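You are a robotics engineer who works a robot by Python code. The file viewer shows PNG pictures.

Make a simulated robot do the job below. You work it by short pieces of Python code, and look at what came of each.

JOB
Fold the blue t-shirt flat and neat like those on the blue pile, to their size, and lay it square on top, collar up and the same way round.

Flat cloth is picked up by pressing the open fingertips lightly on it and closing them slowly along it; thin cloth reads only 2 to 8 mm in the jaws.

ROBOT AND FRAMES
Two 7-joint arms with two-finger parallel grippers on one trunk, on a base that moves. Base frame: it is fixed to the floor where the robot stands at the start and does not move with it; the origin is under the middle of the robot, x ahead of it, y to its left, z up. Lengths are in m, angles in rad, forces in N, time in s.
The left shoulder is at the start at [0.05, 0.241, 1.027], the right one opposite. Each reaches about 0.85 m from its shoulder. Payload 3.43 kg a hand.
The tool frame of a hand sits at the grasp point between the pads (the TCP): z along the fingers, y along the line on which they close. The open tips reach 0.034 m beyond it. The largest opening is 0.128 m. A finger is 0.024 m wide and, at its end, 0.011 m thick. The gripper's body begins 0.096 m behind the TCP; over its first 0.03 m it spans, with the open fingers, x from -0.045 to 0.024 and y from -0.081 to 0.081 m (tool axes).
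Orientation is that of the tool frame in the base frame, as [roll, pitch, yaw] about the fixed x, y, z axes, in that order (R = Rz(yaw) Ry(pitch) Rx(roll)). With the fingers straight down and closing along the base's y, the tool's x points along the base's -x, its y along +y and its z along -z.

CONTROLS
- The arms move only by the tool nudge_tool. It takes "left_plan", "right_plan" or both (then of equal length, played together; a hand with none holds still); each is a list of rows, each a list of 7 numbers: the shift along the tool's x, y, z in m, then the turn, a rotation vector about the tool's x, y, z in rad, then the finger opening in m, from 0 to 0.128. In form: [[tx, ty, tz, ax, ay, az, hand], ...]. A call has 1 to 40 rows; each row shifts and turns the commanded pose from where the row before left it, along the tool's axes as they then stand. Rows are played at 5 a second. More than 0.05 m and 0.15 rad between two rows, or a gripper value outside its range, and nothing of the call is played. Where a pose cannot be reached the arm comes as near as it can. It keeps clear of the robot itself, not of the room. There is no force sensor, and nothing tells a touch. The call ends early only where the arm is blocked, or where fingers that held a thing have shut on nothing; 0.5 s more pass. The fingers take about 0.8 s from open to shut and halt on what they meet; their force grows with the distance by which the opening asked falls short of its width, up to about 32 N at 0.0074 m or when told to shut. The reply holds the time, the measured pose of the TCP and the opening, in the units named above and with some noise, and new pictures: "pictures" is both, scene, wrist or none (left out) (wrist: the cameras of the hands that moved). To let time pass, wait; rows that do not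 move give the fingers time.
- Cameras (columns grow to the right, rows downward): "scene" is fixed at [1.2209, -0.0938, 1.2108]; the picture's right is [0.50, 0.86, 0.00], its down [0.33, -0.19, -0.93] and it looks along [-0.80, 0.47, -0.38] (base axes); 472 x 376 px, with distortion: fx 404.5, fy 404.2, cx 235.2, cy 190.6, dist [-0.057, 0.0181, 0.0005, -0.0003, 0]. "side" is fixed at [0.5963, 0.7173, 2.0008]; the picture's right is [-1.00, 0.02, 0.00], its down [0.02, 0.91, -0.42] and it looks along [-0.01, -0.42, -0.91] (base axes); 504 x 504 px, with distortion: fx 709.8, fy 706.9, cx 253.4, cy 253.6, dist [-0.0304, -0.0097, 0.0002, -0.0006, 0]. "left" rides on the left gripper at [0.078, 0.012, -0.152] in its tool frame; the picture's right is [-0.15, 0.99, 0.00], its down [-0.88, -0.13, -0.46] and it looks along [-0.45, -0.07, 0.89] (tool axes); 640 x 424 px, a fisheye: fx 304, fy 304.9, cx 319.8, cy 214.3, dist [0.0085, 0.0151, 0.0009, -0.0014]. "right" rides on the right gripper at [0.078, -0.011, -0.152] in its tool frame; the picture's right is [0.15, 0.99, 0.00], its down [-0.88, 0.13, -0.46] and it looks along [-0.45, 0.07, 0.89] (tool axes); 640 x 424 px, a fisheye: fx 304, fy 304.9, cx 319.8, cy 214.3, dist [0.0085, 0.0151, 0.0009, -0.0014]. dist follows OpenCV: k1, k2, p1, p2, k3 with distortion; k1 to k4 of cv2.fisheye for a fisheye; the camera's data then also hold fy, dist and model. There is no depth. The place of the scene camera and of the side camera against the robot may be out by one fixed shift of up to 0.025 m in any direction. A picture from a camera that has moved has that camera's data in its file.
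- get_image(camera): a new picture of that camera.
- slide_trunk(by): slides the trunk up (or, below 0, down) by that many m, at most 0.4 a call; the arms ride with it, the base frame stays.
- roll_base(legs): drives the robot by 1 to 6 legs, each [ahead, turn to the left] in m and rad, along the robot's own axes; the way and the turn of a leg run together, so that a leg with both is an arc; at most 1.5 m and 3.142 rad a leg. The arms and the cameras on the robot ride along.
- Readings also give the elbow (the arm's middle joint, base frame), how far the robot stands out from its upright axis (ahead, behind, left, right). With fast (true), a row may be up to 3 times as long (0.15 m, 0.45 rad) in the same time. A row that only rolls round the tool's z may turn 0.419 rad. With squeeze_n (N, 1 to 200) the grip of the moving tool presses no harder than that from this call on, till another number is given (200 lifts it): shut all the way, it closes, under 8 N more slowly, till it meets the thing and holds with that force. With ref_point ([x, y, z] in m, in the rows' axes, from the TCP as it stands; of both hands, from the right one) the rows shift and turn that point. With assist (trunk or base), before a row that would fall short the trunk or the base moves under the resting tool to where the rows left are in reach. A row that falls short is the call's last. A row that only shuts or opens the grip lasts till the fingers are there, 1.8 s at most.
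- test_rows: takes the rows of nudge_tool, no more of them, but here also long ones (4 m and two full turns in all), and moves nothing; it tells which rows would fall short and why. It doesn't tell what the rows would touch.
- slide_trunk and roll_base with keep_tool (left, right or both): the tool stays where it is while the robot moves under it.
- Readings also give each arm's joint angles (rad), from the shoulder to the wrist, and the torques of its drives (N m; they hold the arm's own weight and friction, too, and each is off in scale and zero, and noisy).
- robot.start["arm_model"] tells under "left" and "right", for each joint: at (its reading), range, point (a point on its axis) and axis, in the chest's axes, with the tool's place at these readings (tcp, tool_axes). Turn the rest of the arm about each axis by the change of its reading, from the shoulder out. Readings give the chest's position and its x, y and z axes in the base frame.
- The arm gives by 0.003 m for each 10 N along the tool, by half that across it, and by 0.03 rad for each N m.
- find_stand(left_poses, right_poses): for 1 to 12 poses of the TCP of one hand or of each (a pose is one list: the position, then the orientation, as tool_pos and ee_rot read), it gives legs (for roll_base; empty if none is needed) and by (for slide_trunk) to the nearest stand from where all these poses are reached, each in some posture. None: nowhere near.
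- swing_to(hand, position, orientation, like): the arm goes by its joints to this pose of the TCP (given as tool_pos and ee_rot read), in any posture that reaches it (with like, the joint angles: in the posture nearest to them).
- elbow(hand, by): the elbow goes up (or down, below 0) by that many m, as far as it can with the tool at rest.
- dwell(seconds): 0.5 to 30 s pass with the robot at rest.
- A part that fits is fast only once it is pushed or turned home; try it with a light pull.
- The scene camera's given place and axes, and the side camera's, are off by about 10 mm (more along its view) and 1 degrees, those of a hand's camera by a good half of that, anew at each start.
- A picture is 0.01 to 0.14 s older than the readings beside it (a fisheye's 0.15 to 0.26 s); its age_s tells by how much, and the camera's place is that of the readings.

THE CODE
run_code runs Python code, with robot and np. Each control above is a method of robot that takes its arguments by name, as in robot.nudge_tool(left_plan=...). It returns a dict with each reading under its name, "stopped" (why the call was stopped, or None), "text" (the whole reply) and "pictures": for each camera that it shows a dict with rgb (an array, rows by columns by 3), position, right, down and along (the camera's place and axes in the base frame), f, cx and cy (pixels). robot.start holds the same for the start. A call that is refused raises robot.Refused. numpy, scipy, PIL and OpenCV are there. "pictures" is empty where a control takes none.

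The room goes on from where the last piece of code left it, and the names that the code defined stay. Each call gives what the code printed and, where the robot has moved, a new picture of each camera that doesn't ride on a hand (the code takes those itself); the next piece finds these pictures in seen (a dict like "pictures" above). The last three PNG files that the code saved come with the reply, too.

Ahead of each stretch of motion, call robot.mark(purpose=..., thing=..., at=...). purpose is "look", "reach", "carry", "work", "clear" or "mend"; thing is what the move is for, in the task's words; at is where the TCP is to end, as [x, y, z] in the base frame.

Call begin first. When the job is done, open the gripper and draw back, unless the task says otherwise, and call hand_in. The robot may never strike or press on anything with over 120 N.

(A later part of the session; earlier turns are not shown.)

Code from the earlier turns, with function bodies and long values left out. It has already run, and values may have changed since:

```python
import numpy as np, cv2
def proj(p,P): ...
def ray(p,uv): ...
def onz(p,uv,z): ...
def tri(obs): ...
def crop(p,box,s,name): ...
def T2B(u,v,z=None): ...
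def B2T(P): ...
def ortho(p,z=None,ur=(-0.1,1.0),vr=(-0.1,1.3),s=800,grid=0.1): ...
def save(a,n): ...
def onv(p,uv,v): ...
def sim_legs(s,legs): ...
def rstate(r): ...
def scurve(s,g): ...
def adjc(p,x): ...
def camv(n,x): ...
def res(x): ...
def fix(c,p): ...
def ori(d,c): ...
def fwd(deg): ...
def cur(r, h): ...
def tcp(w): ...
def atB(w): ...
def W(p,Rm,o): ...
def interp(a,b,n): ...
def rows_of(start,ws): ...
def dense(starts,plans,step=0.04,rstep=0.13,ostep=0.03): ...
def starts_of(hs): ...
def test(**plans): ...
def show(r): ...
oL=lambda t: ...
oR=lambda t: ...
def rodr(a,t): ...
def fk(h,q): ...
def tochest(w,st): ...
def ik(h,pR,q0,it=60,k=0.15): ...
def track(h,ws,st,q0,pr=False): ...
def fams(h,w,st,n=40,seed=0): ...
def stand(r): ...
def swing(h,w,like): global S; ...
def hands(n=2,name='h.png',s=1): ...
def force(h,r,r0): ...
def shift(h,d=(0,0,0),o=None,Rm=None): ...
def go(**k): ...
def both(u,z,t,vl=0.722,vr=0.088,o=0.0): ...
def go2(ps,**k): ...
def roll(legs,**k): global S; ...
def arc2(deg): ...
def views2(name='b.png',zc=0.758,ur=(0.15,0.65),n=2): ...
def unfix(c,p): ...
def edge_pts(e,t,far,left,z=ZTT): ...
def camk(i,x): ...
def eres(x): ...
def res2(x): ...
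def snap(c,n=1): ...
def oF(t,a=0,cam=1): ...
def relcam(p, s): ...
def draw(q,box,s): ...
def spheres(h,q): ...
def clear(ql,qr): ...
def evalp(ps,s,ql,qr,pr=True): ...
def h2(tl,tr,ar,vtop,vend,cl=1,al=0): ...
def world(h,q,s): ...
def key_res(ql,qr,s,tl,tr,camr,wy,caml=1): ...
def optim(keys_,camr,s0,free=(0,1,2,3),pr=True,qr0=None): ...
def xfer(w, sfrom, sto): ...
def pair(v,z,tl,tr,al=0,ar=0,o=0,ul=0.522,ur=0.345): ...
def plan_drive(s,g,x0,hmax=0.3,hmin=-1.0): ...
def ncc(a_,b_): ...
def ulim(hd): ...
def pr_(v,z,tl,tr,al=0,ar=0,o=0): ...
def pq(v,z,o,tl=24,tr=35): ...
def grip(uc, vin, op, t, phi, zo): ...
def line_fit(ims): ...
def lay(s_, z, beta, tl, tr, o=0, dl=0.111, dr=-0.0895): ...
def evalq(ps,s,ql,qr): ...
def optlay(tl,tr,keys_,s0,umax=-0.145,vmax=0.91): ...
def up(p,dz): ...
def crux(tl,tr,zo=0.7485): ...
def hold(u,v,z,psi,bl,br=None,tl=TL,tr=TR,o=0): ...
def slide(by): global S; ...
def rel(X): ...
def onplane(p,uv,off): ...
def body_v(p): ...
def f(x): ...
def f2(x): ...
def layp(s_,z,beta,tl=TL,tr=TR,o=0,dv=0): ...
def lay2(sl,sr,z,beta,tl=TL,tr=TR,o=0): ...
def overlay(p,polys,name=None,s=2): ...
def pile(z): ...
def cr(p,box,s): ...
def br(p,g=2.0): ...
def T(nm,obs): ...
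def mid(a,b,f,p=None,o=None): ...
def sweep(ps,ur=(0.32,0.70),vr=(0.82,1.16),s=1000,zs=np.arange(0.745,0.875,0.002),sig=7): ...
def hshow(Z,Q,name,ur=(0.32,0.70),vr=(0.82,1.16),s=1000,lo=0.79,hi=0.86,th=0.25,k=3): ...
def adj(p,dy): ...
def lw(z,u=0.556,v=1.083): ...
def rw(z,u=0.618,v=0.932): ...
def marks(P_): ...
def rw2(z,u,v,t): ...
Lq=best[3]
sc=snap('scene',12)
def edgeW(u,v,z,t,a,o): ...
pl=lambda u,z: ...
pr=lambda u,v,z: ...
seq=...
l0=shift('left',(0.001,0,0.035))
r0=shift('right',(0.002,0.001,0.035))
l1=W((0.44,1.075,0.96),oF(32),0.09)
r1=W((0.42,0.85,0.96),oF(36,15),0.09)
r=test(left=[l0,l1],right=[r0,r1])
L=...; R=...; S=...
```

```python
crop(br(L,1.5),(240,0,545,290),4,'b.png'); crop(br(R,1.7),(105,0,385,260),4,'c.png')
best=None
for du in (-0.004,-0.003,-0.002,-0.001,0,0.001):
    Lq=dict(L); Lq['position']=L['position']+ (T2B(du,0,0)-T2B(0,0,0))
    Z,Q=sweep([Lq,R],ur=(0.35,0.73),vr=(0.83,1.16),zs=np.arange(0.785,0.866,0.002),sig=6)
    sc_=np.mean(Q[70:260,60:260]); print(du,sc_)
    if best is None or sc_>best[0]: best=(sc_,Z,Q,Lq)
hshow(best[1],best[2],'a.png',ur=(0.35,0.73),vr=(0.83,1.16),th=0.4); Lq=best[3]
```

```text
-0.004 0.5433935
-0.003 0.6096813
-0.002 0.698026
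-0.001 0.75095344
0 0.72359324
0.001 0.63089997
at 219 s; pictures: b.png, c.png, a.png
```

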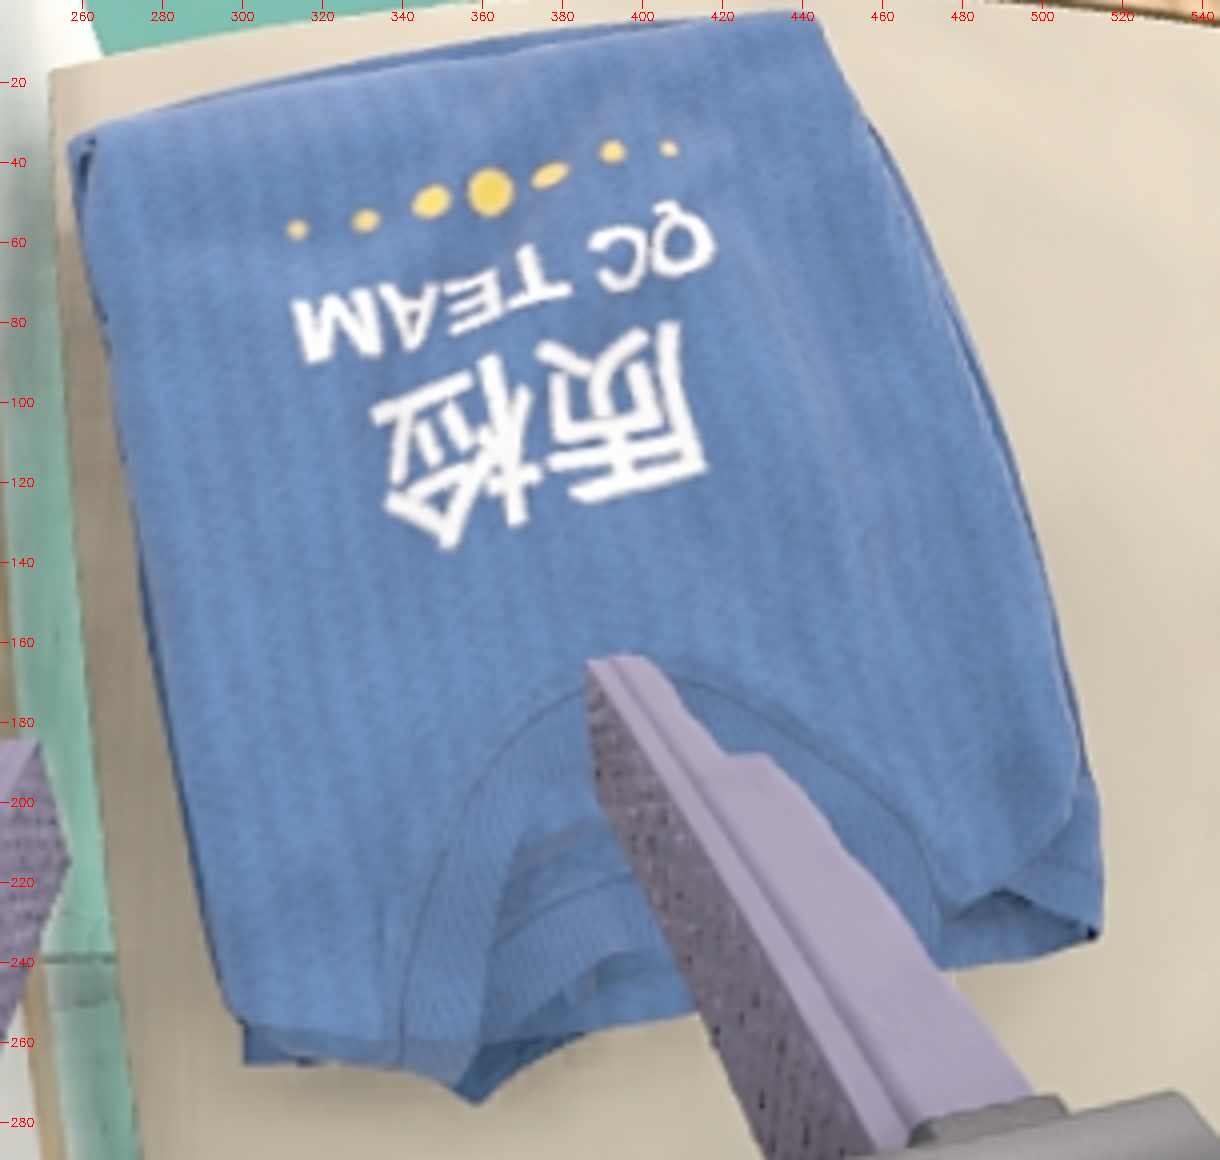

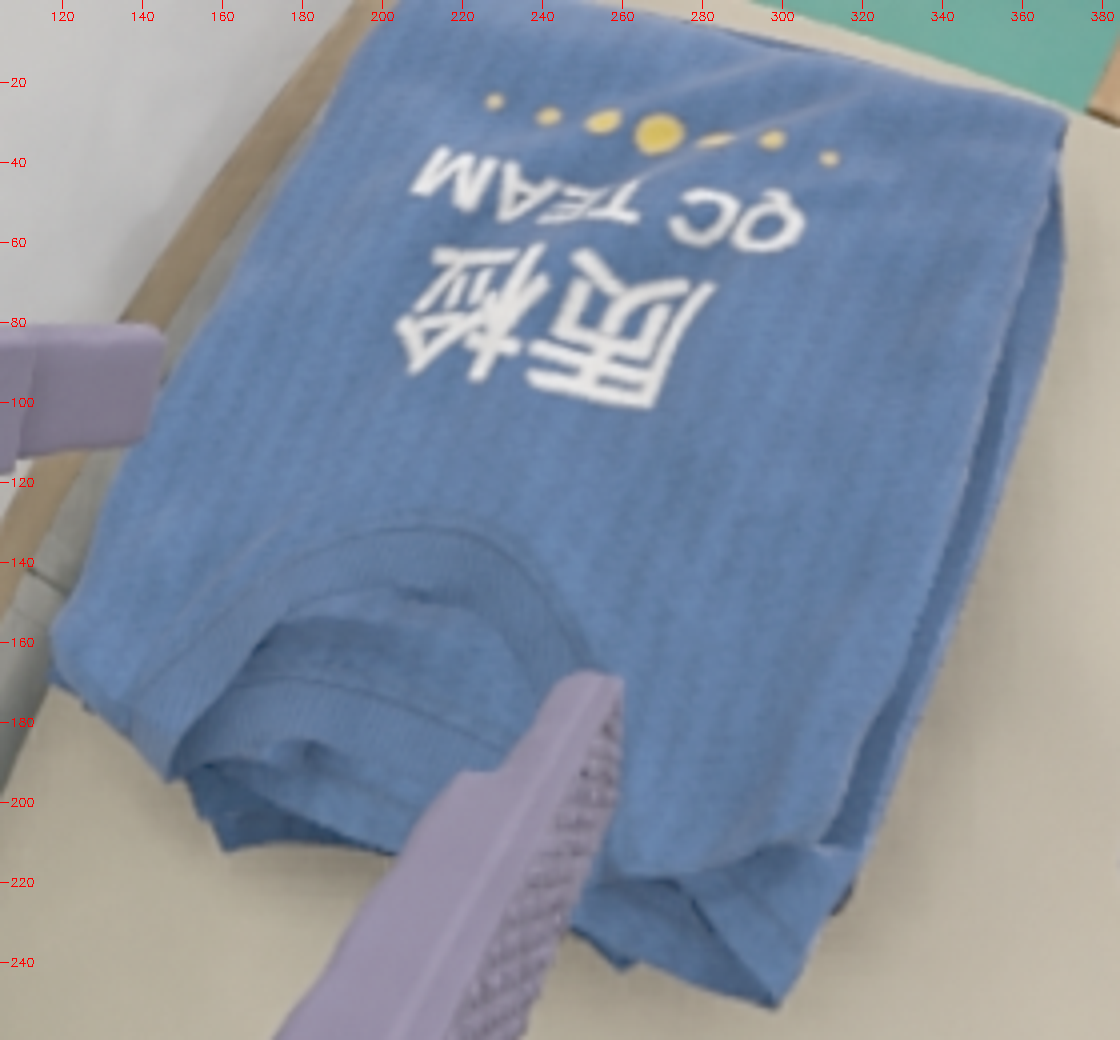

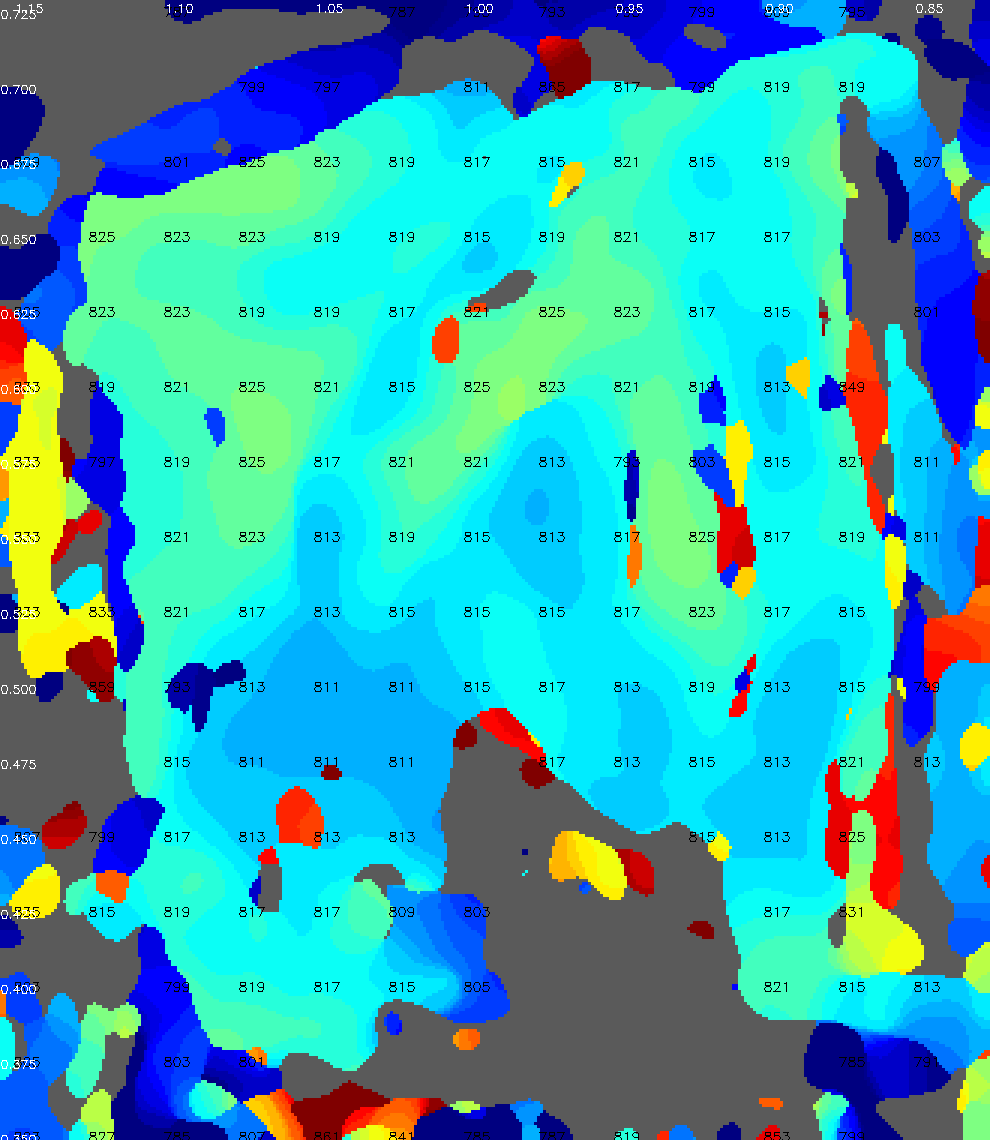

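```python
l2=W((0.31,1.07,1.01),oF(36),0.09); r2=W((0.29,0.82,1.0),oF(38,15),0.09)
evalq([(l2,r2)],stand(S),np.array(S['left_joint angles']),np.array(S['right_joint angles']))
r=test(left=[l2],right=[r2])
if 'every row' in r['text']:
    robot.mark(purpose='clear',thing='blue t-shirt',at=atB(r2))
    S=go(left=[l2],right=[r2],step=0.025)
    P50=hands(12); L,R=P50['left'],P50['right']
    crop(br(L,1.5),(250,0,500,220),4,'b.png'); crop(br(R,1.7),(130,0,380,220),4,'c.png')
```

```text
L [0.31 1.07 1.01] e0.000 m0.22 q4 2.29 q7 -1.72 | R e0.000 m0.17 q4 2.34 q7 1.43 | clear 0.101
        left elbow [0.07 1.36 1.23] [ 2.3  0.9 -1.8  2.3  1.5 -1.4 -1.7] [ 1.9  0.7 -1.4  2.3 -1.8  1.6  1.4]
every row is in reach
t 220.9 stopped None base [-0.139  0.894  0.02 ] chest z 1.0921
left tip [0.3108 1.0716 1.0105] err mm [0.8 1.6 0.5] dir [ 0.587 -0.002 -0.81 ] open 0.0894 elbow [0.06 1.36 1.25] 
   q [2.419, 0.841, -1.934, 2.297, 1.553, -1.312, -1.726] tq [9.85, -2.8, 3.05, -5.07, -0.67, 0.15, -0.05]
right tip [0.2899 0.821  1.0002] err mm [-0.1  1.   0.2] dir [ 0.592  0.159 -0.79 ] open 0.0898 elbow [0.18 0.49 1.13] 
   q [1.702, 0.618, -1.192, 2.339, -1.841, 1.747, 1.4] tq [10.22, -1.27, 4.75, -2.33, -0.79, 0.02, -0.07]
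at 221 s; pictures: scene, side, h.png, b.png, c.png
```

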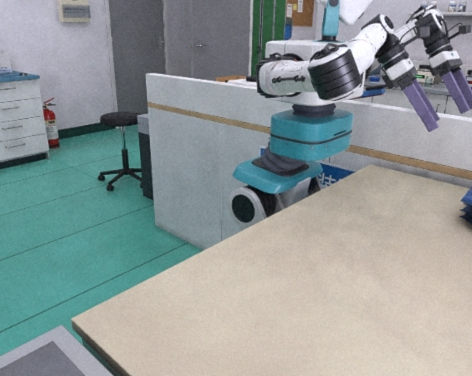

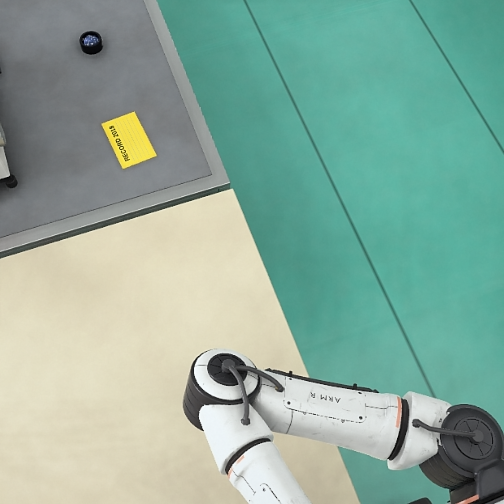

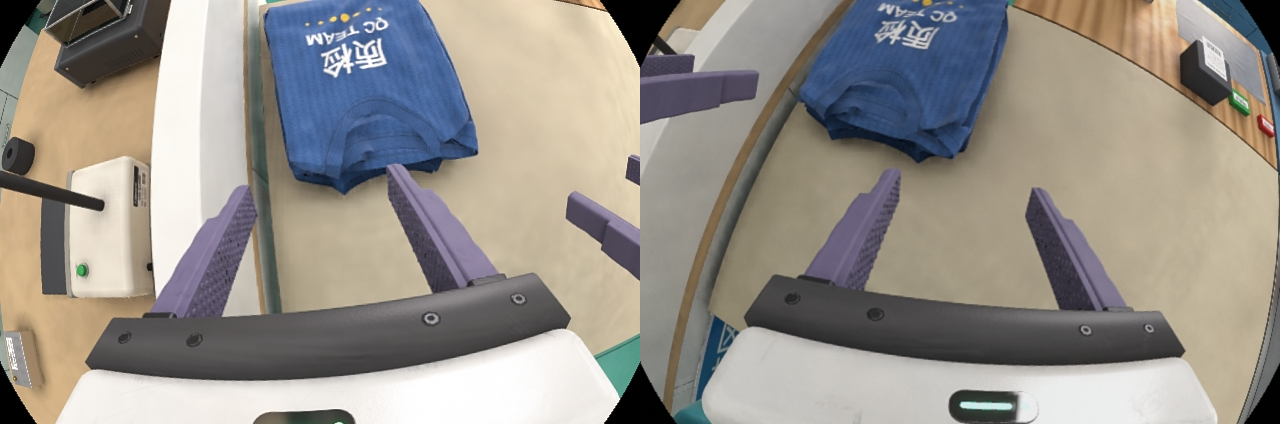

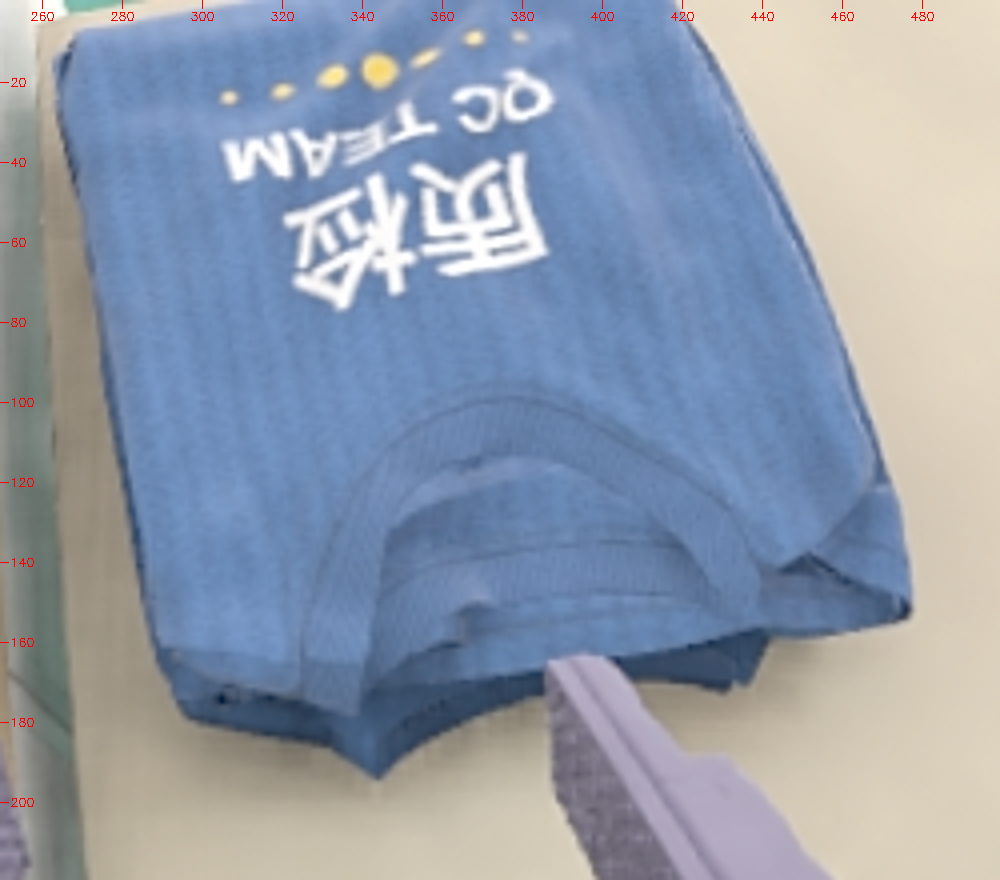

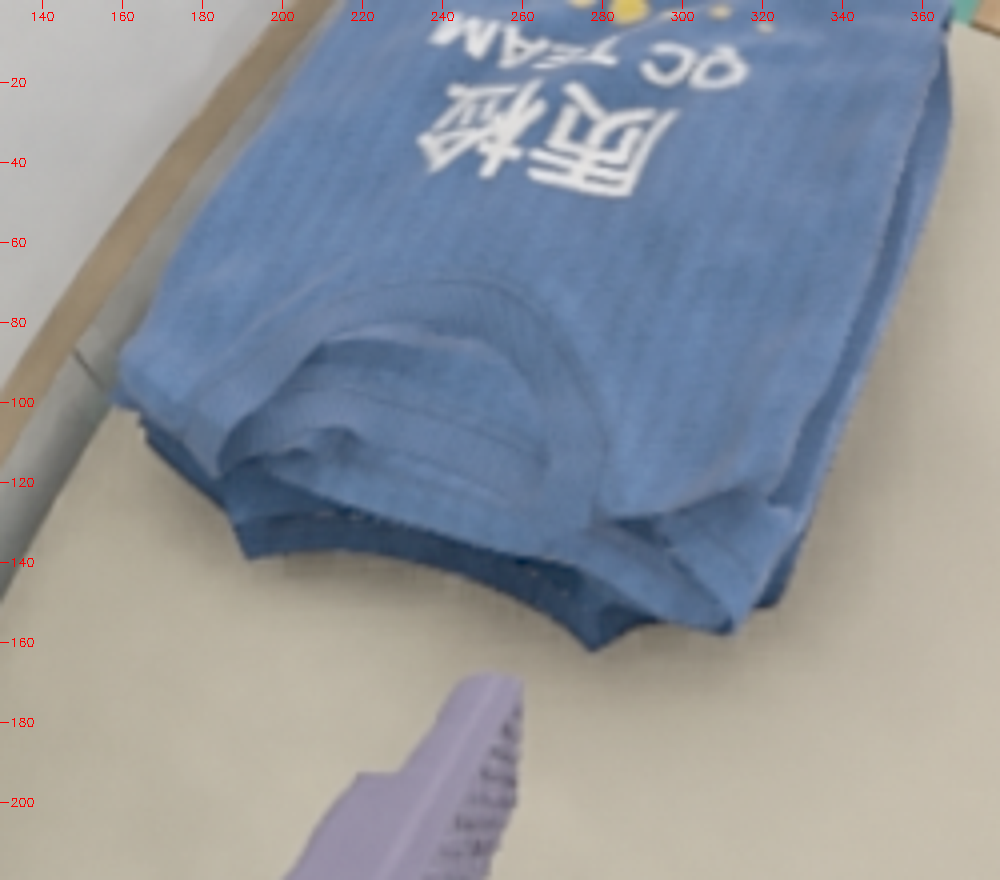

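Request:
hand_in()

```text
Handed in.
```

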